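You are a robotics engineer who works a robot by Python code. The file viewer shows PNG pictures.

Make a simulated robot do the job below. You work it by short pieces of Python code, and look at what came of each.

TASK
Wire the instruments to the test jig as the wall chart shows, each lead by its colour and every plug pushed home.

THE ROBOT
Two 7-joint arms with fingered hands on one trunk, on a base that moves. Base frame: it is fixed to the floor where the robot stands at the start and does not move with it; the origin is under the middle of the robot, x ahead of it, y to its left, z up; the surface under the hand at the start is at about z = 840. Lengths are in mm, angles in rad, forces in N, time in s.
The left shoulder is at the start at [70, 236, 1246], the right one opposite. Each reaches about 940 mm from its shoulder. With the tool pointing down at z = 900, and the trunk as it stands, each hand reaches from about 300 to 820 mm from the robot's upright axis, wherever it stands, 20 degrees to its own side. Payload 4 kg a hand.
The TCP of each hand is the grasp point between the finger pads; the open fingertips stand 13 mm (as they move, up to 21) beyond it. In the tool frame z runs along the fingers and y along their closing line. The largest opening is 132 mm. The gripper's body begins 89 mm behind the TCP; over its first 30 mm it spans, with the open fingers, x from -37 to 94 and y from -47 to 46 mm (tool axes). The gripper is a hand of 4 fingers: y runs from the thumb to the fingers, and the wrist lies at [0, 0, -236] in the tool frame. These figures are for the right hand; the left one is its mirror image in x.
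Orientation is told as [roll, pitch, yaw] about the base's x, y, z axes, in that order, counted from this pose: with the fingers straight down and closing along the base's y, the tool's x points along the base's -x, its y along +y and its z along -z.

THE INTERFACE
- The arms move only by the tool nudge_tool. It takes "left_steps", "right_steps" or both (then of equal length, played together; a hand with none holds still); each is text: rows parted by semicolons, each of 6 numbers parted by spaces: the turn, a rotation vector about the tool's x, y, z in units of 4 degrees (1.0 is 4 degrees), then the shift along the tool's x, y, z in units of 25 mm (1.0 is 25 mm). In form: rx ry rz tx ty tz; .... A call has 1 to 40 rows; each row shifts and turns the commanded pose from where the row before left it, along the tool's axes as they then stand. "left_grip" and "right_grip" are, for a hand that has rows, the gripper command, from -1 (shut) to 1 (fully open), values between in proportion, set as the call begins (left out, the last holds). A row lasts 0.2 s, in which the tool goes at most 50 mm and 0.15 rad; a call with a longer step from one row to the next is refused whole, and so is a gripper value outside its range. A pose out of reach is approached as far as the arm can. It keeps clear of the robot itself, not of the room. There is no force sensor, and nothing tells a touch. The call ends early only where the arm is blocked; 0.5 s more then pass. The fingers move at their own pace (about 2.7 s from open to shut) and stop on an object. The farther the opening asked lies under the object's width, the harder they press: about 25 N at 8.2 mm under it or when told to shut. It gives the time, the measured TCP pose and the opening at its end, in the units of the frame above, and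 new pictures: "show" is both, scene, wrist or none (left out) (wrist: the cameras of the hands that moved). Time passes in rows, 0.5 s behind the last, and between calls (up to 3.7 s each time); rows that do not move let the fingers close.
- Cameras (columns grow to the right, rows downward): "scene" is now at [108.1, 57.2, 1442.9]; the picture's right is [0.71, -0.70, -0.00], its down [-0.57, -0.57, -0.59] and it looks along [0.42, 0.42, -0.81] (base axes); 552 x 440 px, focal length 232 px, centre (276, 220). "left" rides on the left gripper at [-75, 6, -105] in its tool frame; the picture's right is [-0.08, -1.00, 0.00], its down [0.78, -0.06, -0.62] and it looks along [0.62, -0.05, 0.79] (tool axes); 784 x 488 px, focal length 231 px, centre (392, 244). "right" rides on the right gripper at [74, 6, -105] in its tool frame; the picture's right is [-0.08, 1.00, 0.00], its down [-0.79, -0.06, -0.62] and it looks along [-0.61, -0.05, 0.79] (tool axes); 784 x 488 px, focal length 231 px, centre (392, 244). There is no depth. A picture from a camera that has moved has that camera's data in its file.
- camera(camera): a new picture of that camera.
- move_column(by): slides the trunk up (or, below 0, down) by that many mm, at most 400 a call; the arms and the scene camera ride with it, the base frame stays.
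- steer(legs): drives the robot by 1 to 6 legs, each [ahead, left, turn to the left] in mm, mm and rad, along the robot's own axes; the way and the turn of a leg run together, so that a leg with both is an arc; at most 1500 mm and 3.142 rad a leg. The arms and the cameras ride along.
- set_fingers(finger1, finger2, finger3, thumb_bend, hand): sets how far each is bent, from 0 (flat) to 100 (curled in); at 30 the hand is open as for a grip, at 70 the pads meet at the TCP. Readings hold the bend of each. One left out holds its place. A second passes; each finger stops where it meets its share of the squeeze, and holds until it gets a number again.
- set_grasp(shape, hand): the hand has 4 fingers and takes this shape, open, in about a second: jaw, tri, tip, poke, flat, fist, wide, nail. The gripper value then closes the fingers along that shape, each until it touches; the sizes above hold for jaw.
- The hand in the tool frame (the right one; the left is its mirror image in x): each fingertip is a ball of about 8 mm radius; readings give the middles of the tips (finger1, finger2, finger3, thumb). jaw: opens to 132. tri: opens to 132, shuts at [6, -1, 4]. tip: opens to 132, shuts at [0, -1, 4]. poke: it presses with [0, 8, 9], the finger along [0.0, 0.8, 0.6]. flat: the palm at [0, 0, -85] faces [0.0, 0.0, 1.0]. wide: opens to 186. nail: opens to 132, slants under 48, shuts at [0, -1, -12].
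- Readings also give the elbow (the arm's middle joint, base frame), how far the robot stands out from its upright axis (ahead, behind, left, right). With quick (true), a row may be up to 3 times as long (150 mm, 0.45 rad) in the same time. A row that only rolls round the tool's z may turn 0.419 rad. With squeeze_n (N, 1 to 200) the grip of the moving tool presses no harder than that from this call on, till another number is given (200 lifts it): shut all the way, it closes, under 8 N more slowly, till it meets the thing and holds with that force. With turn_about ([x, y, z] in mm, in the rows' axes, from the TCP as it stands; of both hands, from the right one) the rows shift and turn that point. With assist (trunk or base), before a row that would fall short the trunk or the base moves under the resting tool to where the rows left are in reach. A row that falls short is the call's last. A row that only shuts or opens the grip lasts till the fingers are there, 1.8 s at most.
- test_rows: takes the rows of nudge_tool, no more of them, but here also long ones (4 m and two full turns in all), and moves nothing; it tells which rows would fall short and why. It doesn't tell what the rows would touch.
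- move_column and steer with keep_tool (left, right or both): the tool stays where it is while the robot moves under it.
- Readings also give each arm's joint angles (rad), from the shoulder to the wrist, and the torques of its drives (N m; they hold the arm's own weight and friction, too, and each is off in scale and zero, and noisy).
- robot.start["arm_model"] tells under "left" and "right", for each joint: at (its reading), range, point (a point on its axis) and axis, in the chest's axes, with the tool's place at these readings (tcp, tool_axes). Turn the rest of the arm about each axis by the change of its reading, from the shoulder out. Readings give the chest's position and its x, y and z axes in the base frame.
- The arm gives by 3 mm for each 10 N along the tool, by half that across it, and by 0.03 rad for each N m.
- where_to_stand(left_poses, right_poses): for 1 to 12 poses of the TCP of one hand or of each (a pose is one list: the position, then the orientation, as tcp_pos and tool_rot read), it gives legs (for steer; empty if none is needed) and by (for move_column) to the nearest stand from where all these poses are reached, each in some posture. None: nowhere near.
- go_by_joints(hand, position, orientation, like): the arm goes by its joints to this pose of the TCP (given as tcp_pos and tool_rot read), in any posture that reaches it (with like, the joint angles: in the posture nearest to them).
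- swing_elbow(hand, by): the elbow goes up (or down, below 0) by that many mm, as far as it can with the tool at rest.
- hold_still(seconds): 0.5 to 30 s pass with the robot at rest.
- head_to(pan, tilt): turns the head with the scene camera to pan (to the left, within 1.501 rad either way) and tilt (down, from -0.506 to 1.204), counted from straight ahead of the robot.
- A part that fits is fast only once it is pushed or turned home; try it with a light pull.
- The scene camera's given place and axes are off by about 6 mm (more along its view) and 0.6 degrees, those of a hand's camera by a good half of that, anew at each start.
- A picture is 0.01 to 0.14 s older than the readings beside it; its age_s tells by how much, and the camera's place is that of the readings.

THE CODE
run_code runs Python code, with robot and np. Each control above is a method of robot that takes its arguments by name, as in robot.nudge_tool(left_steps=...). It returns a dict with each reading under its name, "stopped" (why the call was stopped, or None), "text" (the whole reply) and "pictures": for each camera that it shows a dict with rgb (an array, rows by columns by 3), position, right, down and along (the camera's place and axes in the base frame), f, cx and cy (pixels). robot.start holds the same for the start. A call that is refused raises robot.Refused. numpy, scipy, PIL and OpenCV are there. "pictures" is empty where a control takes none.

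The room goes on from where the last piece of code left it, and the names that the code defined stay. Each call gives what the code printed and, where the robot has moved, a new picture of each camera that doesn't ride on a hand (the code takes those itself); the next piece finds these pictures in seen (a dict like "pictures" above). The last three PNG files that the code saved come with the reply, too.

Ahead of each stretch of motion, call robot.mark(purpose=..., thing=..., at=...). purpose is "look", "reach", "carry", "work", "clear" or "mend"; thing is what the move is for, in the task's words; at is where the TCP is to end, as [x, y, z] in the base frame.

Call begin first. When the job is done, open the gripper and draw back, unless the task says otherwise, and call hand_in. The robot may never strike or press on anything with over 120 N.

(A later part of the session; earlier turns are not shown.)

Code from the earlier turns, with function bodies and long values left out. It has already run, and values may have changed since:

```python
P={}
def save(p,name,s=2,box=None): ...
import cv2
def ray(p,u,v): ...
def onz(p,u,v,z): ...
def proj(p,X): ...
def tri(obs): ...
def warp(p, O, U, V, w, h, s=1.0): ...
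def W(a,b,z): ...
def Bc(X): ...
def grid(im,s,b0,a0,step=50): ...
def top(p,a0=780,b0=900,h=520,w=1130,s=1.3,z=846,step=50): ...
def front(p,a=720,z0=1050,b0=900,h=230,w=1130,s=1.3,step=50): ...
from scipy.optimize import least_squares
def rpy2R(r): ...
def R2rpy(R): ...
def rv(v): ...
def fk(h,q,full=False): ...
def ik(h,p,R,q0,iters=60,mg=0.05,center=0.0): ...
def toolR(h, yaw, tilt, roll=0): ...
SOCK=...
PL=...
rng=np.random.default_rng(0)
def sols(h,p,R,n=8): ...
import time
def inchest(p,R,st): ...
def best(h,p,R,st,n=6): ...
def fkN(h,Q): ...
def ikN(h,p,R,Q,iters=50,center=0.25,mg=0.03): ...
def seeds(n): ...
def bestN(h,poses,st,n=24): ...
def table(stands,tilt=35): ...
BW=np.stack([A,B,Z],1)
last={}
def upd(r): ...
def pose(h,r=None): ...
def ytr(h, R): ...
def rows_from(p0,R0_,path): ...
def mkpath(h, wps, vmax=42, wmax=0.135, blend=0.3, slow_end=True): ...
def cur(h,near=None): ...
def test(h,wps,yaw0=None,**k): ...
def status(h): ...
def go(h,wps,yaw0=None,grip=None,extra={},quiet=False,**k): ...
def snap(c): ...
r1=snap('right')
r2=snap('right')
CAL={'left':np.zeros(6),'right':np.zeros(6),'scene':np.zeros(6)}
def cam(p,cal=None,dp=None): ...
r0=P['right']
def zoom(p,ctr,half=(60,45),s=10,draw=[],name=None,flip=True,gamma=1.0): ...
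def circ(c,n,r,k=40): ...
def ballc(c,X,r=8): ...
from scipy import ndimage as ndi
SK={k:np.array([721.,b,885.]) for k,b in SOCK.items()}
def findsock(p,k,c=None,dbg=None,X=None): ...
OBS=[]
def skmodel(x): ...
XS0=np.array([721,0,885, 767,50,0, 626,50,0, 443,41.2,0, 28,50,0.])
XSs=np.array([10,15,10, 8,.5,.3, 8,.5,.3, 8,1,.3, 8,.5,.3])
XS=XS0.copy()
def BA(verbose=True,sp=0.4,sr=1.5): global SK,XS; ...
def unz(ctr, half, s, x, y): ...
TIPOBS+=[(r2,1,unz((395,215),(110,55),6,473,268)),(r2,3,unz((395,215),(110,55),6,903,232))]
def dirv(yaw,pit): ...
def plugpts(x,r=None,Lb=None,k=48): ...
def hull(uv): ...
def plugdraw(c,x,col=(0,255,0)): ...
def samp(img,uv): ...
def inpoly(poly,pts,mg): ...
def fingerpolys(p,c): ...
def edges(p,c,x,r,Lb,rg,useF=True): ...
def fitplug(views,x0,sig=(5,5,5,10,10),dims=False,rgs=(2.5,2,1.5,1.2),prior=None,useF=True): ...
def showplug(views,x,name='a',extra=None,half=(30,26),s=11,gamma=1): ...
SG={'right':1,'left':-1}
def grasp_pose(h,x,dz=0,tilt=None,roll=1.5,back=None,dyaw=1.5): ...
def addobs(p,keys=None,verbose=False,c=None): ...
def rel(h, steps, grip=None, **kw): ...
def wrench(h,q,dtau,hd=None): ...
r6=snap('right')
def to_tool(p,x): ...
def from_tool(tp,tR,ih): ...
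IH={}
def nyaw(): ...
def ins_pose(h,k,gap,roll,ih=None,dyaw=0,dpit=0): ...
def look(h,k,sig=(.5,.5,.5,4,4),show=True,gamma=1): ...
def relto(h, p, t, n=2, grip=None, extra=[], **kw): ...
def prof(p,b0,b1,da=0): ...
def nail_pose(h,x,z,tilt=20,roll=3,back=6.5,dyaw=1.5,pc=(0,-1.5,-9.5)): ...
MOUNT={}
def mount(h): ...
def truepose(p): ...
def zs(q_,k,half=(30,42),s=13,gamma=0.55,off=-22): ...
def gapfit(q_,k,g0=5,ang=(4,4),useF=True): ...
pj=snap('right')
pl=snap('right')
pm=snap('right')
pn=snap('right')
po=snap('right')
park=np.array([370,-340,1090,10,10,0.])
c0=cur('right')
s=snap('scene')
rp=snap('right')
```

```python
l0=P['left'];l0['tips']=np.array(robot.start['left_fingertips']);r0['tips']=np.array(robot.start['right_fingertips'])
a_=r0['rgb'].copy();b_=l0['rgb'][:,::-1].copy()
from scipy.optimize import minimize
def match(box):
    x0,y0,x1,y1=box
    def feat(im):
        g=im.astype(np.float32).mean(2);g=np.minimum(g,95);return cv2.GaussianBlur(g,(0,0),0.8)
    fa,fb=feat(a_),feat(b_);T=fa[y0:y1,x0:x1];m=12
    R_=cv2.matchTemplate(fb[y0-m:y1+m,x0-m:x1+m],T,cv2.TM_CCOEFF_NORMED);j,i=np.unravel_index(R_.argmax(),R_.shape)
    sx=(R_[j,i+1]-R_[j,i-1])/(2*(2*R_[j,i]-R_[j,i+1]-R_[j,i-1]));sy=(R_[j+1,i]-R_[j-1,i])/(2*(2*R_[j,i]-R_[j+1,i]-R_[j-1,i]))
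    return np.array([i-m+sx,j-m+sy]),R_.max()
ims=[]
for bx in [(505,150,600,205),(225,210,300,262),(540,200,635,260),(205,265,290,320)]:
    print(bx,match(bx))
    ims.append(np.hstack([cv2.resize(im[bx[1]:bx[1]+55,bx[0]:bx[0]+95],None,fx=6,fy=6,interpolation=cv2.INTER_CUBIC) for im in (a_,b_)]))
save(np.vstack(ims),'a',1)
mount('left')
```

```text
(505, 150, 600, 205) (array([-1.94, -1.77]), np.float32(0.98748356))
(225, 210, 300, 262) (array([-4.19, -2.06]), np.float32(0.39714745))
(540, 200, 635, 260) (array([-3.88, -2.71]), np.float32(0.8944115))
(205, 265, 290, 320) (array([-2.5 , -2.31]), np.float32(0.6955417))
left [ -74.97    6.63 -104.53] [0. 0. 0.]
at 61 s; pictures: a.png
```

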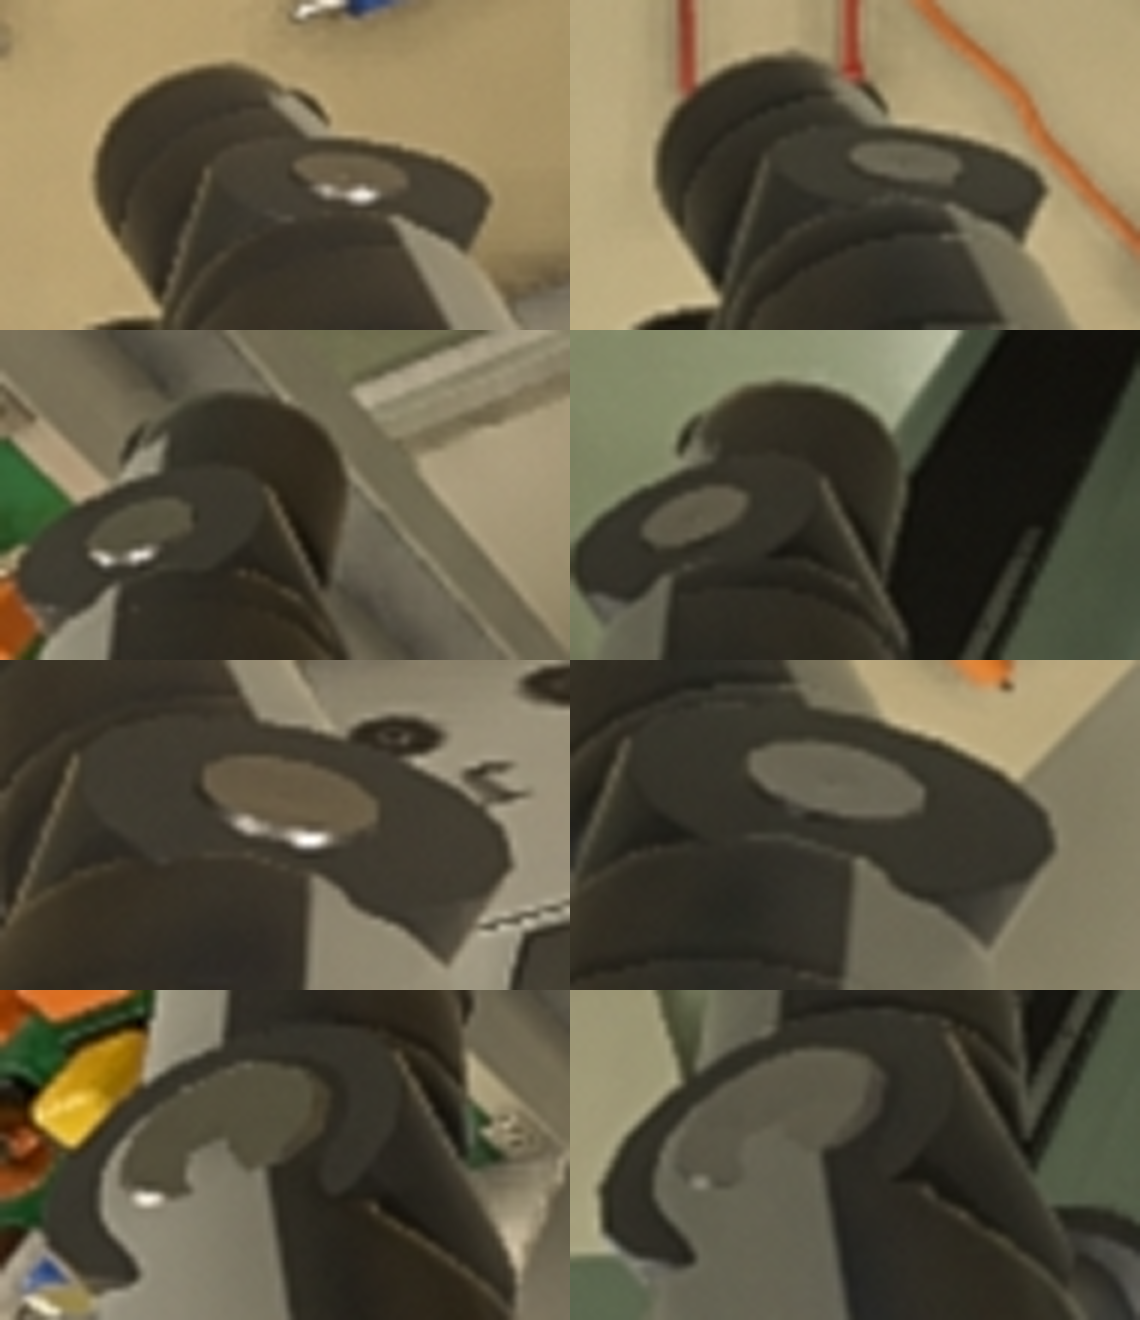

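```python
Mx=np.diag([-1.,1,1])
MOUNT['left']=(Mx@MOUNT['right'][0],Mx@MOUNT['right'][1]@np.diag([-1.,1,1]))
def toolcam(h,cal=None):
    cal=CAL[h] if cal is None else cal;c0,Rm=MOUNT[h];Rc=Rm@rv(cal[3:]/1000)
    return dict(position=c0+Rm@cal[:3],right=Rc[:,0],down=Rc[:,1],along=Rc[:,2],f=230.6,cx=391.5,cy=243.5)
MIR=[((23,74,5),(-1.7,-1.8)),((0,-76,4),(-1.7,-1.9)),((33,67,-42),(-3.9,-2.7)),((10,-66,-40),(-2.5,-2.3))]
def BA(verbose=True,sp=0.6,sr=1.5,maxn=40):
    global XS,SK
    from scipy.sparse import lil_matrix
    O=[p for p in OBS if len(p['obs'])>=2][-maxn:]
    def f(x):
        cal={'left':x[:6],'right':x[6:12]};sk=skmodel(x[12:27]);res=[x[:12]/np.tile([2,2,3.5,5,5,5],2),(x[12:27]-XS0)/XSs]
        for p,i,uv in TIPOBS: res.append((proj(toolcam('right',cal['right']),p['tips'][i])-uv)/1.5)
        for X,o in MIR:
            u=proj(toolcam('right',cal['right']),np.array(X,float))+o;res.append((proj(toolcam('left',cal['left']),Mx@X)-[783-u[0],u[1]])/0.6)
        for i,p in enumerate(O):
            dp=x[27+6*i:33+6*i];c=cam(p,cal[p['cam']],dp);res.append(dp/[sp,sp,sp,sr,sr,sr])
            res.append(((proj(c,np.array([sk[k] for k in p['obs']]))-np.array(list(p['obs'].values())))/0.2).ravel())
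        return np.concatenate(res)
    x0=np.r_[CAL['left'],CAL['right'],XS,np.concatenate([p.get('dp',np.zeros(6)) for p in O])]
    m=len(f(x0));Sp=np.zeros((m,len(x0)),bool);Sp[:,:27]=1;r=27+2*len(TIPOBS)+2*len(MIR)
    for i,p in enumerate(O):
        n=6+2*len(p['obs']);Sp[r:r+n,27+6*i:33+6*i]=1;r+=n
    def jac(x):
        f0=f(x);J=np.zeros((m,len(x)))
        for j in range(27): y=x.copy();y[j]+=1e-3;J[:,j]=(f(y)-f0)/1e-3
        for j in range(6):
            y=x.copy();y[27+j::6]+=1e-3;J[:,27+j::6]=((f(y)-f0)/1e-3)[:,None]*Sp[:,27+j::6]
        return J
    s=least_squares(f,x0,jac,loss='soft_l1',f_scale=2);x=s.x
    CAL['left']=x[:6];CAL['right']=x[6:12];XS=x[12:27];SK=skmodel(XS)
    for i,p in enumerate(O): p['dp']=x[27+6*i:33+6*i]
    if verbose:
        sd=np.sqrt(np.diag(np.linalg.inv(s.jac.T@s.jac)))
        print('L',x[:6],sd[:6]);print('R',x[6:12],sd[6:12]);print('S',XS,sd[12:15]);print('cost',s.cost,m)
def findarc(p,k,c,R_=9.45,rg=3.0):
    X=SK[k]
    if (X-c['position'])@c['along']<30: return None
    uv=proj(c,X)
    if not(5<uv[0]<779 and 5<uv[1]<483) or np.linalg.norm(X-c['position'])>330: return None
    img=p['rgb'].astype(float);th=np.arange(60)*2*np.pi/60;U=np.stack([np.cos(th)*XS[1]/1000,np.cos(th),np.sin(th)],1)
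    ctr=X.copy()
    for rg_ in (rg,1.3):
        rs=np.arange(R_-rg_-2,R_+rg_+2.01,0.1);g=samp(img,proj(c,ctr+U[:,None]*rs[None,:,None]));lum=g.mean(2)
        d=lum[:,10:]-lum[:,:-10];d=ndi.gaussian_filter1d(d,2,axis=1);rc=rs[5:-5];d[:,:15]=0;d[:,-15:]=0;j=d.argmax(1);ar=np.arange(60)
        ins=g[ar,np.clip(j+5-17,0,None)];out=g[ar,np.clip(j+5+17,None,len(rs)-1)]
        ok=(out.mean(1)>1.45*ins.mean(1))&(out.mean(1)-ins.mean(1)>18)
        if ok.sum()<14: return None
        med=np.median(out[ok]/out[ok].sum(1,keepdims=True),0);ok&=np.abs(out/out.sum(1,keepdims=True)-med).max(1)<0.04
        if ok.sum()<14: return None
        r=rc[j];Q=U[ok,1:]*r[ok,None];best=None
        for cy in np.arange(-rg_,rg_+.01,0.25):
            for cz in np.arange(-rg_,rg_+.01,0.25):
                n=np.exp(-0.5*((np.hypot(Q[:,0]-cy,Q[:,1]-cz)-R_)/0.3)**2).sum()
                if best is None or n>best[0]: best=(n,cy,cz)
        s=least_squares(lambda y:(np.hypot(Q[:,0]-y[0],Q[:,1]-y[1])-R_)/0.2,best[1:],loss='cauchy');inl=np.abs(s.fun)<2
        ctr=ctr+[0,*s.x]
    N=U[ok][inl][:,1:]
    if inl.sum()<18 or np.linalg.eigvalsh(N.T@N)[0]<3.5: return None
    return proj(c,ctr),ctr,int(inl.sum())
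def loc(p,verbose=True,sp=0.7,sr=1.5):
    p.pop('dp',None);dp=np.zeros(6)
    for it in range(2):
        c=cam(p,dp=dp);ob={}
        for k in SK:
            f=findsock(p,k,c)
            if f is not None and 17.9<f[2]<19.8 and np.linalg.norm(f[1]-SK[k])<6: ob[k]=(f[0],0.15)
            else:
                f=findarc(p,k,c)
                if f is not None: ob[k]=(f[0],0.35)
        if not ob: break
        Xs=np.array([SK[k] for k in ob]);Us=np.array([v[0] for v in ob.values()]);sg=np.array([v[1] for v in ob.values()])[:,None]
        def f(d):
            e=((proj(cam(p,dp=d),Xs)-Us)/sg).ravel();return np.r_[d/[sp,sp,sp,sr,sr,sr],np.sign(e)*2*np.sqrt(np.log1p(e*e/4))]
        dp=least_squares(f,dp).x
    p['dp']=dp;p['obs']={k:v[0] for k,v in ob.items() if v[1]<0.2};p['all']={k:v[0] for k,v in ob.items()}
    if p['obs'] and not any(q is p for q in OBS): OBS.append(p)
    if verbose:
        c=cam(p,dp=dp);print('loc',dp,{k+('' if v[1]<.2 else '*'):np.round(proj(c,SK[k])-v[0],1).tolist() for k,v in ob.items()})
    return p
t0=time.time();BA();print(time.time()-t0)
for q_ in (pj,pm): old=q_['dp'].copy();loc(q_);print(old)
PT=16;PR=2.0
def nail_pose(h,x,z,tilt=None,roll=None,back=5.0,dyaw=2):
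    tilt=PT if tilt is None else tilt;roll=PR if roll is None else roll
    yaw=x[3]+SG[h]*dyaw;R=toolR(h,yaw,tilt,SG[h]*roll);d=dirv(x[3],0)
    p=np.array(x[:3])-d*back-R@np.array([SG[h]*1.0,-1.7,-11.]);p[2]=z
    return np.r_[p,yaw,tilt,SG[h]*roll]
xb1,sd=fitplug([r0,r1],[605.5,165,846,-87,0],sig=(3,3,.3,5,.3));print(xb1)
hov=nail_pose('left',xb1,885)
test('left',[hov+[0,20,70,-15,0,0],hov],yaw0=-195);
```

```text
L [-0.41  1.93 -0.18 -0.24  0.86 -1.14] [0.69 0.64 0.55 3.74 4.07 1.99]
R [-0.93  1.37 -0.09  3.37  0.91  1.84] [0.39 0.53 0.52 0.88 1.22 0.85]
S [723.08  10.96 884.82 767.    50.     0.   619.95  49.91  -0.21 441.29  40.96   0.21  27.64  49.83   0.  ] [0.69 1.51 0.61]
cost 76.76348002211597 651
2.8034493923187256
loc [-0.62 -0.22 -0.86  0.35  0.03 -0.17] {'J5': [-0.1, -0.0], 'J6': [0.1, -0.0], 'J7*': [-0.1, 0.0], 'J9*': [-0.0, 0.1], 'CH1*': [-0.2, -0.1], 'TRIG': [0.0, -0.0], 'GEN': [0.0, 0.0]}
[-0.63 -0.19 -0.85  0.24  0.03 -0.27]
loc [-0.54 -0.05  1.33  0.93 -0.13 -1.14] {'J5': [-0.1, 0.0], 'J6': [0.1, 0.0], 'J7': [-0.0, -0.0], 'J9*': [0.3, 0.1], 'CH1*': [-0.1, -0.1], 'TRIG': [-0.0, -0.0], 'GEN': [0.0, 0.0]}
[-0.52 -0.08  1.32  0.93 -0.12 -0.98]
[605.85 165.02 846.05 -86.38   0.01]
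16 rows
every row is in reach
left fingertips at the last pose, as now bent (base frame): [[438.0, 347.0, 876.0], [446.0, 327.0, 883.0], [454.0, 306.0, 889.0], [586.0, 380.0, 878.0]]
at 61 s; pictures: scene
```

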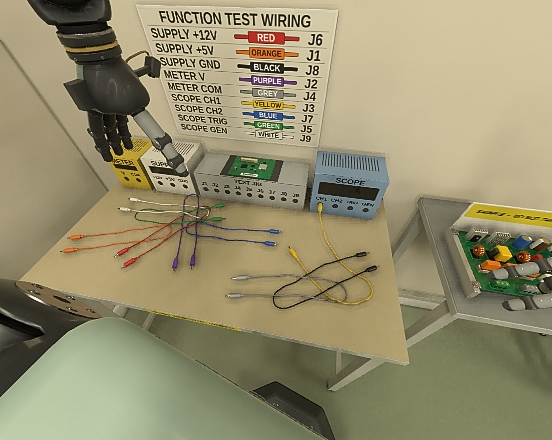

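```python
tc=toolcam('right')
def onx(u2,v2,xx):
    u=783-(u2/2-0.25);v=487-(v2/2-0.25);o,d=ray(tc,u,v);return o+d*(xx-o[0])/d[0]
print('closed: finger DIP',onx(645,511,8.8),'PIP',onx(502,432,10),'thumb DIP',onx(922,492,10.3),'2nd',onx(1063,405,11.5))
print('open22: finger DIP',onx(613,510,8.8),'thumb DIP',onx(953,490,10.3),'2nd',onx(1092,395,11.5))
print('balls',onx(722+0,487,0),onx(835,480,0))
def cross_section(roll,tilt=23,wedge=3.0):
    # points: lateral (to the fingers' side), up; relative to the plug's axis
    out={}
    for n,(y,z,x) in dict(fb=(10.5,-11,0),fd=(33,-14,0),fp=(66,-42,0),tb=(-14,-12.5,0),td=(-34,-22,0),tp=(-64,-48,0),f3=(89,-1.5,-23),f1=(89,-1.5,23)).items():
        yy=y+1.5;up=-(z+11.7)*np.cos(np.radians(tilt))-x*np.sin(np.radians(tilt))+wedge;r=np.radians(roll)
        out[n]=np.array([yy*np.cos(r)-up*np.sin(r),yy*np.sin(r)+up*np.cos(r)])
    return out
def segd(a,b,p):
    t=np.clip((p-a)@(b-a)/((b-a)@(b-a)),0,1);return np.linalg.norm(a+t*(b-a)-p)
for pit in (41,50):
  for roll in (-15,-10,-5,0,5,10,15,20):
    o=cross_section(roll);nf=np.array([pit,0.]);nt=-nf
    print(pit,roll,'finger %.1f'%(min(segd(o['fb'],o['fd'],nf)-8.5,segd(o['fd'],o['fp'],nf)-9.5)-6.3),'thumb %.1f'%(min(segd(o['tb'],o['td'],nt)-10,segd(o['td'],o['tp'],nt)-11)-6.3),'f3 vs 2nd %.1f'%(np.linalg.norm(o['f3']-2*nf)-14.6),'f1 height %.0f'%o['f1'][1])
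```

```text
closed: finger DIP [  8.8   32.74 -15.55] PIP [ 10.    51.73 -44.77] thumb DIP [ 10.3  -33.18 -18.05] 2nd [ 11.5  -53.97 -45.04]
open22: finger DIP [  8.8   39.88 -16.78] thumb DIP [ 10.3  -40.71 -18.05] 2nd [ 11.5  -58.56 -47.21]
balls [  0.    14.95 -11.74] [  0.   -14.39 -11.7 ]
41 -15 finger -14.6 thumb 6.9 f3 vs 2nd 7.2 f1 height -38
41 -10 finger -13.8 thumb 3.8 f3 vs 2nd 0.6 f1 height -31
41 -5 finger -10.7 thumb 0.8 f3 vs 2nd -4.7 f1 height -23
41 0 finger -7.8 thumb -2.2 f3 vs 2nd -5.7 f1 height -15
41 5 finger -5.0 thumb -5.1 f3 vs 2nd -1.5 f1 height -7
41 10 finger -2.2 thumb -8.2 f3 vs 2nd 4.9 f1 height 1
41 15 finger 0.7 thumb -11.4 f3 vs 2nd 11.8 f1 height 9
41 20 finger 3.8 thumb -14.7 f3 vs 2nd 18.9 f1 height 17
50 -15 finger -13.5 thumb 12.6 f3 vs 2nd 9.5 f1 height -38
50 -10 finger -9.5 thumb 9.7 f3 vs 2nd 2.2 f1 height -31
50 -5 finger -5.8 thumb 6.7 f3 vs 2nd -3.6 f1 height -23
50 0 finger -2.2 thumb 3.4 f3 vs 2nd -4.8 f1 height -15
50 5 finger 1.1 thumb -0.2 f3 vs 2nd -0.1 f1 height -7
50 10 finger 4.1 thumb -3.9 f3 vs 2nd 6.9 f1 height 1
50 15 finger 6.9 thumb -7.8 f3 vs 2nd 14.5 f1 height 9
50 20 finger 9.7 thumb -11.9 f3 vs 2nd 22.4 f1 height 17
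at 61 s; pictures: none, as the robot has not moved
```

```python
def table2(stands,names):
    cols=[]
    for st in stands:
        for h in ['left','right']:
            poses=[([PL[k][0],PL[k][1],840],toolR(h,PL[k][2],16,SG[h]*2)) if k in PL else ([704,SOCK[k],875],toolR(h,SG[h]*8,22,SG[h]*(18 if k[0]=='J' else -3))) for k in names]
            sc,Q=bestN(h,poses,st,n=30)
            cols.append([(f'{h[0].upper()}{s:.2f}/{q[6]:+.1f}' if s>0 else '-').ljust(11)+('|' if h=='right' else '') for s,q in zip(sc,Q)])
    print(stands)
    for i,k in enumerate(names): print(k.ljust(8),''.join(c[i] for c in cols))
PL['white1b']=(610,490,85)
table2([(0,70,-15,1246),(0,70,-15,1150),(0,-60,-15,1246),(60,70,-15,1246),(30,280,0,1246)],list(PL)+list(SOCK))
```

```text
[(0, 70, -15, 1246), (0, 70, -15, 1150), (0, -60, -15, 1246), (60, 70, -15, 1246), (30, 280, 0, 1246)]
white1   L0.56/-1.4 -          |L0.28/-1.2 -          |-          -          |L0.36/-1.1 -          |L0.24/+2.1 -          |
white2   L0.40/-1.2 -          |L0.35/+1.9 -          |-          -          |L0.33/+1.9 -          |L0.23/+2.2 -          |
orange1  L0.55/+1.9 -          |L0.56/+2.0 -          |L0.36/-0.6 -          |L0.67/+2.0 -          |L0.16/+2.6 -          |
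orange2  L0.62/+2.0 -          |L0.53/+2.0 -          |L0.58/-1.4 -          |L0.64/+2.0 -          |L0.24/+2.7 -          |
red1     L0.54/-2.2 -          |L0.61/-2.3 -          |L0.34/+2.7 -          |L0.56/-2.4 -          |L0.21/-2.6 -          |
red2     L0.53/-2.3 -          |L0.50/-2.4 -          |L0.57/-2.3 -          |L0.46/-2.4 -          |L0.23/-2.4 -          |
purple1  L0.39/-2.0 -          |L0.40/-2.1 -          |L0.54/-2.4 -          |L0.41/-2.0 -          |L0.37/-1.6 -          |
purple2  L0.31/-1.3 -          |L0.37/-1.9 -          |L0.43/-2.3 -          |L0.39/-1.9 -          |L0.40/-1.5 R0.10/-1.8 |
green1   L0.44/-0.8 -          |L0.29/-0.7 -          |L0.40/-1.1 -          |L0.43/-0.7 -          |L0.53/-0.3 -          |
green2   L0.42/-0.8 -          |L0.41/-0.5 -          |L0.35/-1.1 -          |L0.40/-0.7 -          |L0.55/-0.3 R0.04/+0.4 |
blue1    L0.49/-0.5 -          |L0.40/-0.4 -          |L0.42/-0.8 -          |L0.48/-0.4 -          |L0.36/-0.3 R0.17/+2.7 |
blue2    L0.48/-0.5 -          |L0.38/-0.4 -          |L0.41/-0.8 -          |L0.47/-0.4 -          |L0.45/-0.2 R0.06/+2.9 |
yellow1  L0.29/+2.3 R0.38/+0.3 |L0.29/+2.4 R0.38/+0.5 |L0.28/+2.2 -          |L0.28/+2.5 R0.45/+0.5 |-          R0.51/+0.2 |
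yellow2  L0.28/+2.4 R0.32/+0.5 |L0.28/+2.5 R0.32/+0.7 |L0.26/+2.2 -          |L0.27/+2.6 R0.37/+0.7 |-          R0.50/+0.3 |
black1   L0.52/+0.5 R0.29/+2.1 |L0.51/+0.6 R0.30/+2.2 |L0.53/+0.4 R0.16/-0.1 |L0.52/+0.7 R0.30/+2.3 |-          R0.28/+1.8 |
black2   L0.49/+0.6 R0.31/+2.2 |L0.51/+0.8 R0.32/+2.3 |L0.52/+0.6 R0.19/+2.3 |L0.51/+0.8 R0.30/+2.4 |-          R0.26/+1.8 |
grey1    L0.24/-2.8 R0.03/-0.4 |L0.23/-2.7 R0.05/-0.2 |-          -          |L0.18/-2.6 R0.08/-0.3 |L0.07/-2.7 R0.48/-0.3 |
grey2    L0.19/-2.6 R0.07/-0.3 |L0.05/-2.5 R0.09/-0.1 |L0.07/-2.9 -          |L0.04/-2.3 R0.09/-0.1 |L0.07/-2.5 R0.31/-0.2 |
white1b  L0.25/-2.8 -          |L0.31/+2.3 -          |L0.24/+1.7 -          |L0.25/+2.4 -          |L0.22/+2.6 -          |
V        L0.14/-2.6 -          |L0.50/-2.3 -          |-          -          |L0.57/-2.1 -          |L0.55/+0.1 -          |
COM      L0.62/-1.9 -          |L0.40/-1.9 -          |-          -          |L0.56/-0.3 -          |L0.54/+0.2 -          |
P12      L0.55/-0.1 -          |L0.53/+0.3 -          |L0.38/-2.4 -          |L0.64/+0.1 -          |L0.52/+0.4 -          |
P5       L0.54/+0.0 -          |L0.55/+0.3 -          |L0.61/-1.9 -          |L0.63/+0.2 -          |L0.50/+0.5 -          |
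GND      L0.53/+0.1 -          |L0.52/+0.4 -          |L0.55/-0.2 -          |L0.56/+0.4 -          |L0.49/+0.7 -          |
J1       L0.63/+0.3 -          |L0.50/+0.6 -          |L0.57/-0.0 -          |L0.64/+0.3 -          |L0.68/+0.7 R0.29/+0.7 |
J2       L0.65/+0.4 -          |L0.48/+0.7 -          |L0.59/+0.1 -          |L0.65/+0.4 -          |L0.65/+0.8 R0.42/+0.8 |
J3       L0.65/+0.4 -          |L0.45/+0.5 -          |L0.60/+0.2 -          |L0.66/+0.5 -          |L0.67/+0.8 R0.53/+0.9 |
J4       L0.67/+0.5 -          |L0.46/+0.6 -          |L0.62/+0.3 -          |L0.65/+0.6 -          |L0.68/+0.9 R0.63/+1.0 |
J5       L0.67/+0.6 -          |L0.49/+0.7 -          |L0.64/+0.3 -          |L0.67/+0.7 -          |L0.66/+0.9 R0.63/+0.9 |
J6       L0.67/+0.7 -          |L0.50/+0.8 -          |L0.65/+0.4 -          |L0.66/+0.7 -          |L0.63/+1.0 R0.68/+0.9 |
J7       L0.67/+0.8 -          |L0.53/+0.9 -          |L0.65/+0.5 -          |L0.64/+0.8 R0.03/+0.6 |L0.54/+0.9 R0.67/+0.8 |
J8       L0.66/+0.8 -          |L0.54/+0.9 -          |L0.67/+0.6 -          |L0.65/+0.9 R0.16/+0.6 |L0.42/+0.8 R0.69/+0.8 |
J9       L0.64/+0.9 R0.03/+0.9 |L0.55/+1.0 R0.09/+0.9 |L0.66/+0.7 -          |L0.63/+1.0 R0.28/+0.6 |L0.29/+0.8 R0.68/+0.7 |
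CH1      L0.39/+1.1 R0.11/-0.4 |L0.35/+1.2 R0.07/+0.6 |L0.42/+1.0 -          |L0.37/+1.3 R0.27/+0.7 |-          R0.48/+0.7 |
CH2      L0.37/+1.1 R0.23/+0.1 |L0.34/+1.2 R0.24/+0.6 |L0.41/+1.0 -          |L0.36/+1.4 R0.38/+0.8 |-          R0.48/+0.5 |
TRIG     L0.35/+1.1 R0.34/+0.5 |L0.32/+1.2 R0.35/+0.6 |L0.40/+1.1 R0.04/-0.5 |L0.34/+1.3 R0.46/+0.8 |-          R0.47/+0.4 |
GEN      L0.28/+0.1 R0.44/+0.5 |L0.24/+1.1 R0.44/+0.7 |L0.39/+1.1 R0.16/-0.1 |L0.31/+1.3 R0.49/+0.7 |-          R0.53/+0.3 |
at 61 s; pictures: none, as the robot has not moved
```

```python
xb2,sd=fitplug([r1,r2,r6],[555.2,170.5,846,-90.3,0],sig=(3,3,.3,5,.3));print(xb2)
hov=nail_pose('left',xb2,875)
wp=[hov+[0,15,70,-12,0,0],hov]
r=test('left',wp,yaw0=-195)
robot.mark(purpose='reach',thing='blue lead plug',at=W(*hov[:2],840).tolist())
upd(robot.set_grasp(shape='nail',hand='left'))
go('left',wp,yaw0=-195,grip=21,extra=dict(squeeze_n=25))
def hoverlook(h,x0,views=[],show=True,gamma=1,sig=(4,4,.4,6,.3),full=True,half=(36,36),s=9):
    p=loc(snap(h))
    x,sd=fitplug([p]+views,x0,sig=sig,rgs=(4,3,2,1.5,1.2));print('plug',x,sd,'vs guess',x-np.array(x0))
    if show: showplug([p],x,'a',half=half,s=s,gamma=gamma)
    if full: save(p['rgb'][::-1,::-1],'b',1.7)
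    return p,x
p,x=hoverlook('left',xb2)
```

```text
[555.11 170.48 846.32 -90.38  -0.08]
15 rows
every row is in reach
left fingertips at the last pose, as now bent (base frame): [[388.0, 341.0, 866.0], [394.0, 320.0, 873.0], [401.0, 299.0, 879.0], [538.0, 364.0, 869.0]]
left t 65.0 pose [554.9 171.9 877.2 -92.4  16.   -2. ] open 19.9 q [-1.08  2.34  0.61  1.89 -0.65  0.28 -0.32] elbow [ 420.  444. 1344.] stopped None
   tips [[-22.6, 101.5, -12.7], [-0.2, 17.7, -10.9], [22.5, 101.8, -11.9], [0.4, -20.8, -12.2]] tq [15.7, 3.46, 5.89, -1.67, 0.32, 0.23, 0.04]
loc [-0.8  -1.3  -0.68 -0.52  0.5  -0.53] {'J7*': [-0.1, -0.2], 'J8': [-0.1, 0.0], 'J9': [0.1, 0.0]}
plug [554.8  170.94 846.45 -91.17  -0.01] [0.03 0.32 0.3  0.2  0.29] vs guess [-0.32  0.46  0.13 -0.79  0.08]
at 65 s; pictures: scene, a.png, b.png
```

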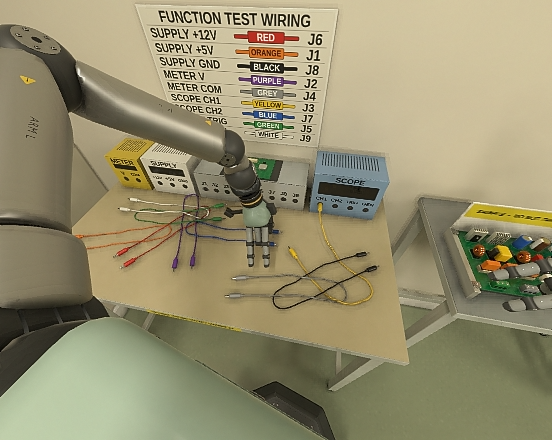

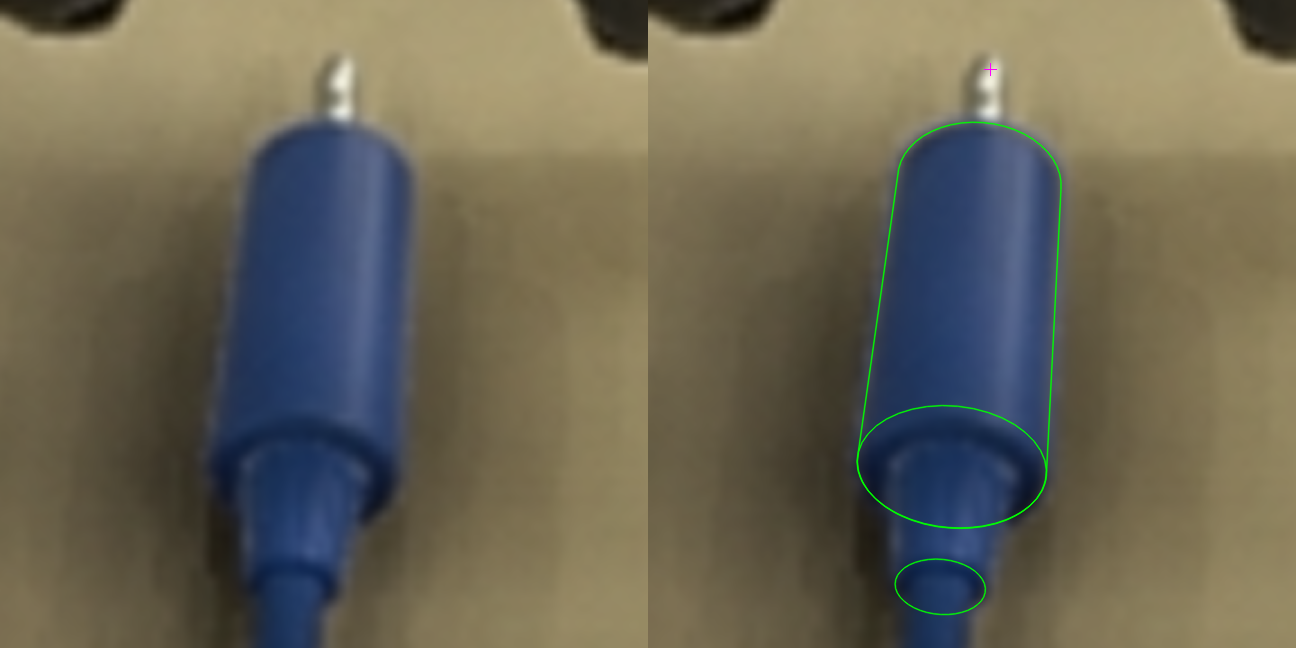

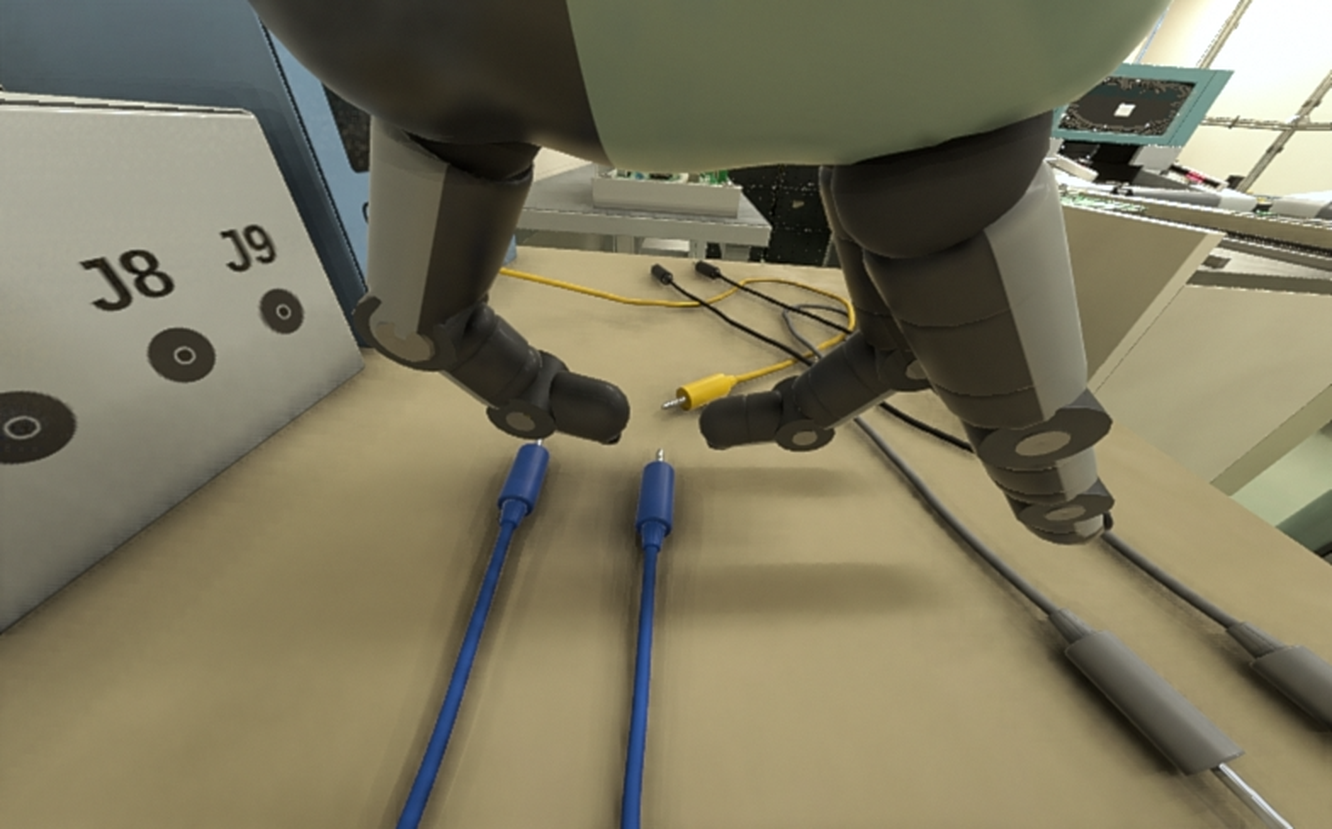

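```python
ph_=p;xb2=x
IH['left']=(np.array([4.2,-1.2,-6.8]),np.array([np.cos(np.radians(16)),0.0,np.sin(np.radians(16))]))
t=ins_pose('left','J7',8,-5,dyaw=-2);print(t)
g=nail_pose('left',x,839.5)
test('left',[g,g+[0,0,40,0,0,0],t+[-30,0,0,0,0,0],t,t+[22,0,0,-6,6,0]],yaw0=-90);
def bestB(h,poses,st,q0,n=30):
    pr=[inchest(p,R,st) for p,R in poses]
    p=np.repeat([x[0] for x in pr],n,0);R=np.repeat([x[1] for x in pr],n,0)
    Q0=np.array(q0)+rng.uniform(-1,1,(len(p),7))*[.3,.3,.6,.4,1,1,2.5]
    Q,err,mgn,pts=ikN(h,p,R,Q0)
    sc=np.where((err<2)&(Q[:,1]>1.6),mgn,-1).reshape(-1,n);i=sc.argmax(1)
    return sc.max(1),Q.reshape(-1,n,7)[np.arange(len(i)),i]
names=list(PL)+list(SOCK);h='left'
poses=[([PL[k][0],PL[k][1],840],toolR(h,PL[k][2],16,SG[h]*2)) if k in PL else ([704,SOCK[k],875],toolR(h,SG[h]*8,22,SG[h]*(18 if k[0]=='J' else -3))) for k in names]
sc,Q=bestB('left',poses,(0,70,-15,1246),last['left_joint angles'])
print({k:round(float(s),2) for k,s in zip(names,sc)})
```

```text
[685.68 195.03 877.26  -2.63  16.    -5.  ]
16 rows
every row is in reach
left fingertips at the last pose, as now bent (base frame): [[596.0, 312.0, 888.0], [602.0, 399.0, 889.0], [638.0, 321.0, 905.0], [595.0, 437.0, 886.0]]
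{'white1': -1.0, 'white2': 0.03, 'orange1': 0.62, 'orange2': 0.68, 'red1': 0.12, 'red2': 0.13, 'purple1': 0.39, 'purple2': 0.26, 'green1': -1.0, 'green2': 0.14, 'blue1': -1.0, 'blue2': 0.03, 'yellow1': -1.0, 'yellow2': -1.0, 'black1': -1.0, 'black2': -1.0, 'grey1': -1.0, 'grey2': -1.0, 'white1b': 0.11, 'V': -1.0, 'COM': -1.0, 'P12': 0.19, 'P5': 0.25, 'GND': 0.26, 'J1': 0.19, 'J2': 0.19, 'J3': 0.17, 'J4': 0.14, 'J5': 0.11, 'J6': 0.07, 'J7': 0.04, 'J8': 0.03, 'J9': -1.0, 'CH1': -1.0, 'CH2': -1.0, 'TRIG': -1.0, 'GEN': -1.0}
at 65 s; pictures: scene
```

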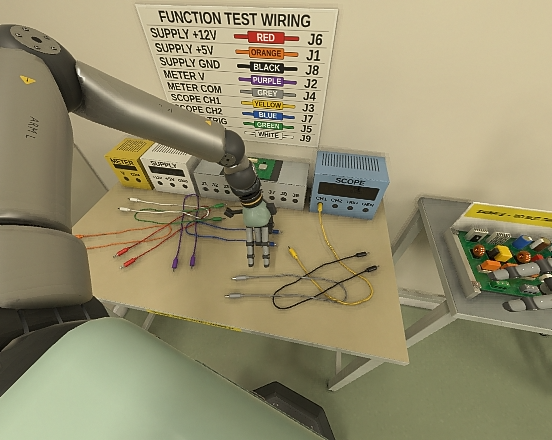

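```python
def chest():
    return BW.T@np.array(last['chest position']),BW.T@np.array(last['chest axes']).T
def solve(h,t,q0=None,n=40,center=0.25,filt=None):
    o,Rc=chest();p=Rc.T@(np.array(t[:3])-o);R=Rc.T@toolR(h,*t[3:])
    Q0=seeds(n) if q0 is None else np.array(q0,float)[None]
    Q,err,mgn,pts=ikN(h,np.tile(p,(len(Q0),1)),np.tile(R,(len(Q0),1,1)),Q0,center=center)
    sc=np.where(err<2,mgn,-1)
    if filt: sc=np.where(filt(Q),sc,-1)
    i=sc.argmax();return Q[i],sc[i],o+Rc@pts[i,3]
def simj(h,qa,qb,n=9):
    o,Rc=chest()
    for s in np.linspace(0,1,n):
        t,R,pts,_=fk(h,qa+(qb-qa)*s,True);print(np.round(o+Rc@t),'z-axis',(Rc@R)[:,2],'elbow',np.round(o+Rc@pts[3]))
P1=[470,300,1060,-92,10,0];P2=[520,200,1020,-92,16,-2]
qa,m,e=solve('left',P1,last['left_joint angles']);print(qa,m,e)
qb,m,e=solve('left',P2,filt=lambda Q:(Q[:,1]<1.5)&(Q[:,0]>1.2));print(qb,m,e)
simj('left',qa,qb)
print(solve('left',hov,qb))
```

```text
[-0.1   2.16  0.15  2.25 -1.01  0.54 -0.41] 0.26643734480598136 [ 251.06  537.51 1440.25]
[ 2.18  1.09 -2.09  2.05 -1.21  0.39 -0.35] 0.2540790209377459 [ 360.46  517.11 1340.29]
[ 470.  300. 1060.] z-axis [-0.01 -0.17 -0.98] elbow [ 251.  538. 1440.]
[ 476.  331. 1057.] z-axis [ 0.05 -0.29 -0.96] elbow [ 212.  577. 1400.]
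[ 477.  332. 1042.] z-axis [ 0.08 -0.41 -0.91] elbow [ 197.  602. 1348.]
[ 480.  308. 1025.] z-axis [ 0.06 -0.52 -0.85] elbow [ 205.  611. 1297.]
[ 484.  267. 1012.] z-axis [ 0.01 -0.59 -0.81] elbow [ 233.  607. 1259.]
[ 486.  223. 1006.] z-axis [-0.05 -0.6  -0.8 ] elbow [ 274.  592. 1243.]
[ 489.  191. 1004.] z-axis [-0.1  -0.55 -0.83] elbow [ 316.  569. 1252.]
[ 499.  181. 1008.] z-axis [-0.1  -0.44 -0.89] elbow [ 348.  543. 1287.]
[ 520.  200. 1020.] z-axis [-0.04 -0.27 -0.96] elbow [ 360.  517. 1340.]
(array([ 1.7 ,  0.97, -1.97,  1.84, -1.04,  0.16, -0.48]), np.float64(0.4295667788760804), array([ 410.12,  478.85, 1262.53]))
at 65 s; pictures: none, as the robot has not moved
```

```python
P1=[520,215,985,-92,14,-2];P2=[545,178,950,-92,16,-2]
qa,m,e=solve('left',P1,last['left_joint angles'],center=0.05);print(qa,m,e)
qb,m,e=solve('left',P2,filt=lambda Q:(Q[:,1]<1.5)&(Q[:,0]>1.2));print(qb,m,e)
simj('left',qa,qb)
```

```text
[-0.69  2.22  0.52  2.08 -0.86  0.41 -0.3 ] 0.3493627138998687 [ 353.39  491.48 1400.95]
[ 1.93  1.01 -2.04  1.93 -1.11  0.27 -0.39] 0.35542626723653736 [ 393.74  491.81 1308.12]
[520. 215. 985.] z-axis [-0.04 -0.24 -0.97] elbow [ 353.  491. 1401.]
[ 543.  304. 1003.] z-axis [ 0.07 -0.26 -0.96] elbow [ 292.  544. 1396.]
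[540. 352. 996.] z-axis [ 0.13 -0.33 -0.93] elbow [ 247.  583. 1360.]
[531. 351. 971.] z-axis [ 0.14 -0.43 -0.89] elbow [ 228.  603. 1307.]
[526. 309. 946.] z-axis [ 0.1  -0.53 -0.84] elbow [ 240.  605. 1255.]
[523. 247. 932.] z-axis [ 0.02 -0.59 -0.81] elbow [ 277.  589. 1221.]
[520. 192. 929.] z-axis [-0.06 -0.57 -0.82] elbow [ 325.  561. 1218.]
[524. 165. 934.] z-axis [-0.09 -0.46 -0.88] elbow [ 369.  527. 1248.]
[545. 178. 950.] z-axis [-0.04 -0.27 -0.96] elbow [ 394.  492. 1308.]
at 65 s; pictures: none, as the robot has not moved
```

```python
robot.mark(purpose='reach',thing='blue lead plug',at=W(*hov[:2],840).tolist())
go('left',[P1],yaw0=-90)
r=upd(robot.go_by_joints(hand='left',position=W(*P2[:3]).tolist(),orientation=R2rpy(BW@toolR('left',*P2[3:])).tolist(),like=qb.tolist()));status('left')
hov=nail_pose('left',xb2,868)
go('left',[hov],yaw0=-90)
p,x=hoverlook('left',xb2,full=False)
print(last['chest position'])
```

```text
left t 66.8 pose [518.9 215.1 984.9 -91.8  14.1  -1.9] open 20.9 q [-0.7   2.18  0.57  2.09 -0.91  0.39 -0.3 ] elbow [ 352.  500. 1391.] stopped None
   tips [[-22.1, 100.9, -11.1], [-0.2, 17.7, -10.9], [23.0, 102.4, -11.4], [0.4, -20.8, -12.2]] tq [12.63, 5.68, 6.15, -2.1, 0.32, 0.28, -0.07]
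left t 72.7 pose [544.3 178.6 948.8 -92.2  16.   -2.2] open 20.9 q [ 1.89  1.02 -1.97  1.94 -1.16  0.26 -0.4 ] elbow [ 394.  497. 1298.] stopped None
   tips [[-22.1, 100.9, -11.1], [-0.2, 17.7, -10.9], [23.0, 102.4, -11.4], [0.4, -20.8, -12.2]] tq [14.01, -2.38, 7.18, -0.81, 0.28, 0.28, 0.03]
left t 74.0 pose [554.8 174.2 869.4 -93.3  15.8  -1.9] open 20.9 q [ 1.73  0.96 -2.03  1.84 -1.    0.16 -0.48] elbow [ 415.  477. 1268.] stopped None
   tips [[-22.1, 100.9, -11.1], [-0.2, 17.7, -10.9], [23.0, 102.4, -11.4], [0.4, -20.8, -12.2]] tq [15.61, -1.29, 6.84, -0.24, 0.26, 0.31, -0.03]
loc [-1.29 -1.3  -1.83 -0.12  1.31 -0.69] {'J8': [-0.1, -0.0], 'J9': [0.1, 0.0]}
plug [555.26 171.4  846.44 -91.06   0.01] [0.03 0.32 0.29 0.21 0.28] vs guess [ 0.47  0.46 -0.01  0.11  0.01]
[-19.9, 64.5, 1246.9]
at 74 s; pictures: scene, a.png
```

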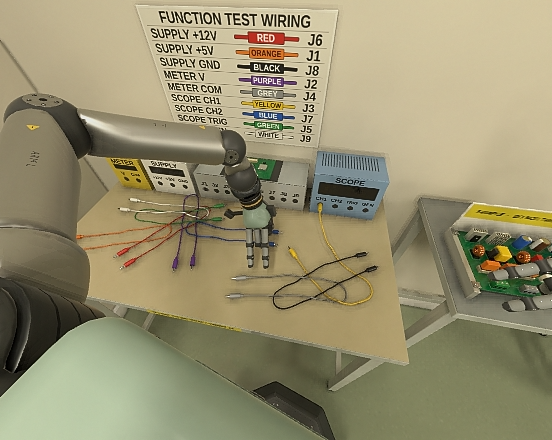

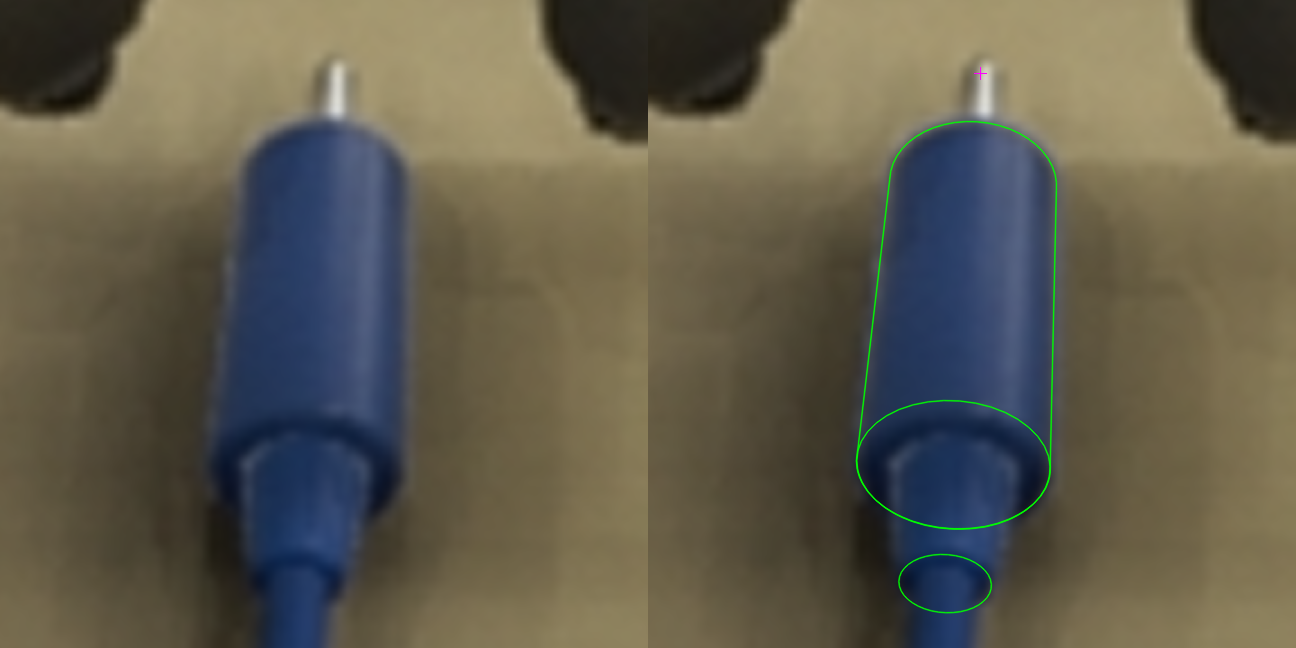

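```python
def descend(h,p,x,z=838.6,n=3,gamma=1,**k):
    g=nail_pose(h,x,z,**k);relto(h,p,g,n=n)
    q=loc(snap(h),False);x2,sd=fitplug([q],x,sig=(1.5,1.5,.4,3,.3));ih=to_tool(q,x2)
    tips=q['tips'];pc=(tips[1]+tips[3])/2+[0,0.75,0];e=ih[0]-pc
    print('true',truepose(q)[0],'plug',x2,'ahead of pinch %.1f'%(e@ih[1]),'side %.1f'%(e[1]-(e@ih[1])*ih[1][1]),'below %.1f'%((truepose(q)[1]@e)[2]*-1),'skew %.1f'%np.degrees(ih[1][1]))
    zoom(q,(392,250),(70,40),9,name='a',gamma=gamma)
    return q,x2
q_,x=descend('left',p,x)
```

```text
delta [ -1.18  -0.14 -30.87] [-0.15  0.15  0.21]
left t 75.0 pose [554.1 172.9 838.4 -92.8  16.   -2. ] open 20.9 q [ 1.66  0.95 -2.04  1.81 -0.95  0.13 -0.5 ] elbow [ 414.  475. 1254.] stopped None
   tips [[-23.4, 102.1, -12.3], [-0.2, 17.7, -10.9], [23.0, 102.4, -11.4], [-0.2, -19.9, -12.1]] tq [14.65, -1.07, 6.3, 0.55, 0.29, 0.5, 0.0]
true [552.32 171.28 838.67] plug [555.46 172.24 846.89 -91.76   0.1 ] ahead of pinch 2.3 side -2.4 below 2.8 skew -1.2
at 75 s; pictures: scene, a.png
```

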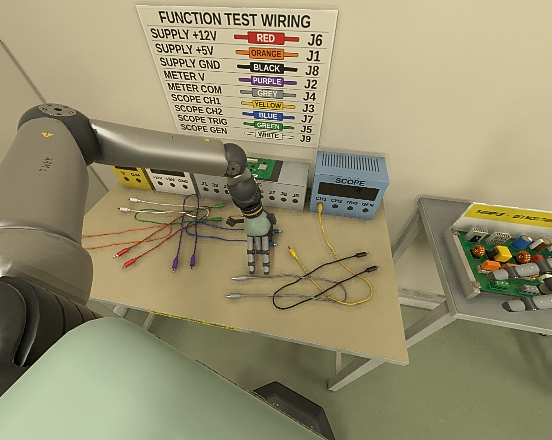

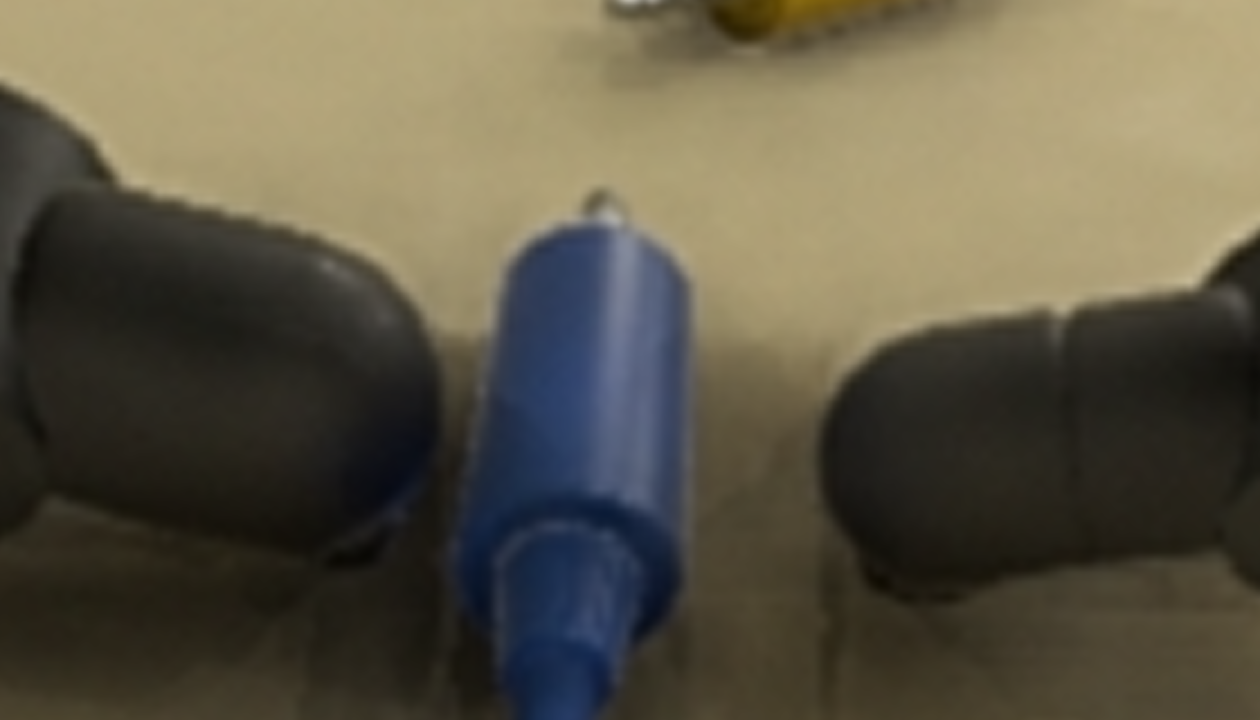

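```python
def nail_pose(h,x,z,tilt=None,roll=None,back=6.3,dyaw=2):
    tilt=PT if tilt is None else tilt;roll=PR if roll is None else roll
    yaw=x[3]+SG[h]*dyaw;R=toolR(h,yaw,tilt,SG[h]*roll);d=dirv(x[3],0)
    p=np.array(x[:3])-d*back-R@np.array([0,-0.7,-11.5]);p[2]=z
    return np.r_[p,yaw,tilt,SG[h]*roll]
def report(q,x2):
    ih=to_tool(q,x2);tips=q['tips'];pc=(tips[1]+tips[3])/2+[0,0.75,0];e=ih[0]-pc;al=e@ih[1];pe_=e-al*ih[1]
    print('true',truepose(q)[0],'plug',x2,'ahead of pinch %.1f'%al,'side %.1f'%pe_[1],'below %.1f'%(np.sign(pe_[2])*np.hypot(pe_[0],pe_[2])),'skew %.1f'%np.degrees(ih[1][1]),'rel tilt %.1f'%np.degrees(np.arcsin(ih[1][2])))
    return ih
def close(h,x,sq=7,gamma=1):
    rel(h,[[0,0,0]],grip=0,squeeze_n=sq)
    q=loc(snap(h),False);x2,sd=fitplug([q],x,sig=(1,1,.5,4,1));IH[h]=report(q,x2)
    showplug([q],x2,'a',half=(36,36),s=9,gamma=gamma);return q,x2
rel('left',[[1.2,1.8,1.0],[1.2,1.8,-1.0]])
q_,x=close('left',x)
```

```text
left t 76.1 pose [553.7 175.4 839.4 -92.8  16.1  -2.4] open 20.4 q [ 1.66  0.95 -2.04  1.8  -0.95  0.14 -0.51] elbow [ 414.  475. 1254.] stopped None
   tips [[-22.4, 100.0, -9.9], [-0.2, 17.7, -10.9], [23.0, 102.4, -11.4], [-0.2, -19.9, -12.1]] tq [15.09, -0.82, 6.22, -0.79, 0.26, -0.58, -0.14]
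left t 77.3 pose [554.1 175.6 838.9 -92.8  16.1  -2.4] open 9.3 q [ 1.66  0.95 -2.04  1.8  -0.95  0.14 -0.51] elbow [ 414.  475. 1254.] stopped None
   tips [[-22.4, 100.0, -9.9], [0.3, 11.0, -11.0], [22.5, 96.9, -6.6], [0.3, -14.5, -12.6]] tq [15.27, -0.84, 6.39, -0.61, 0.38, -0.55, -0.14]
true [553.19 173.87 838.62] plug [554.71 172.29 846.9  -91.5    0.86] ahead of pinch 4.4 side -0.1 below 3.2 skew -1.3 rel tilt 15.1
at 77 s; pictures: scene, a.png
```

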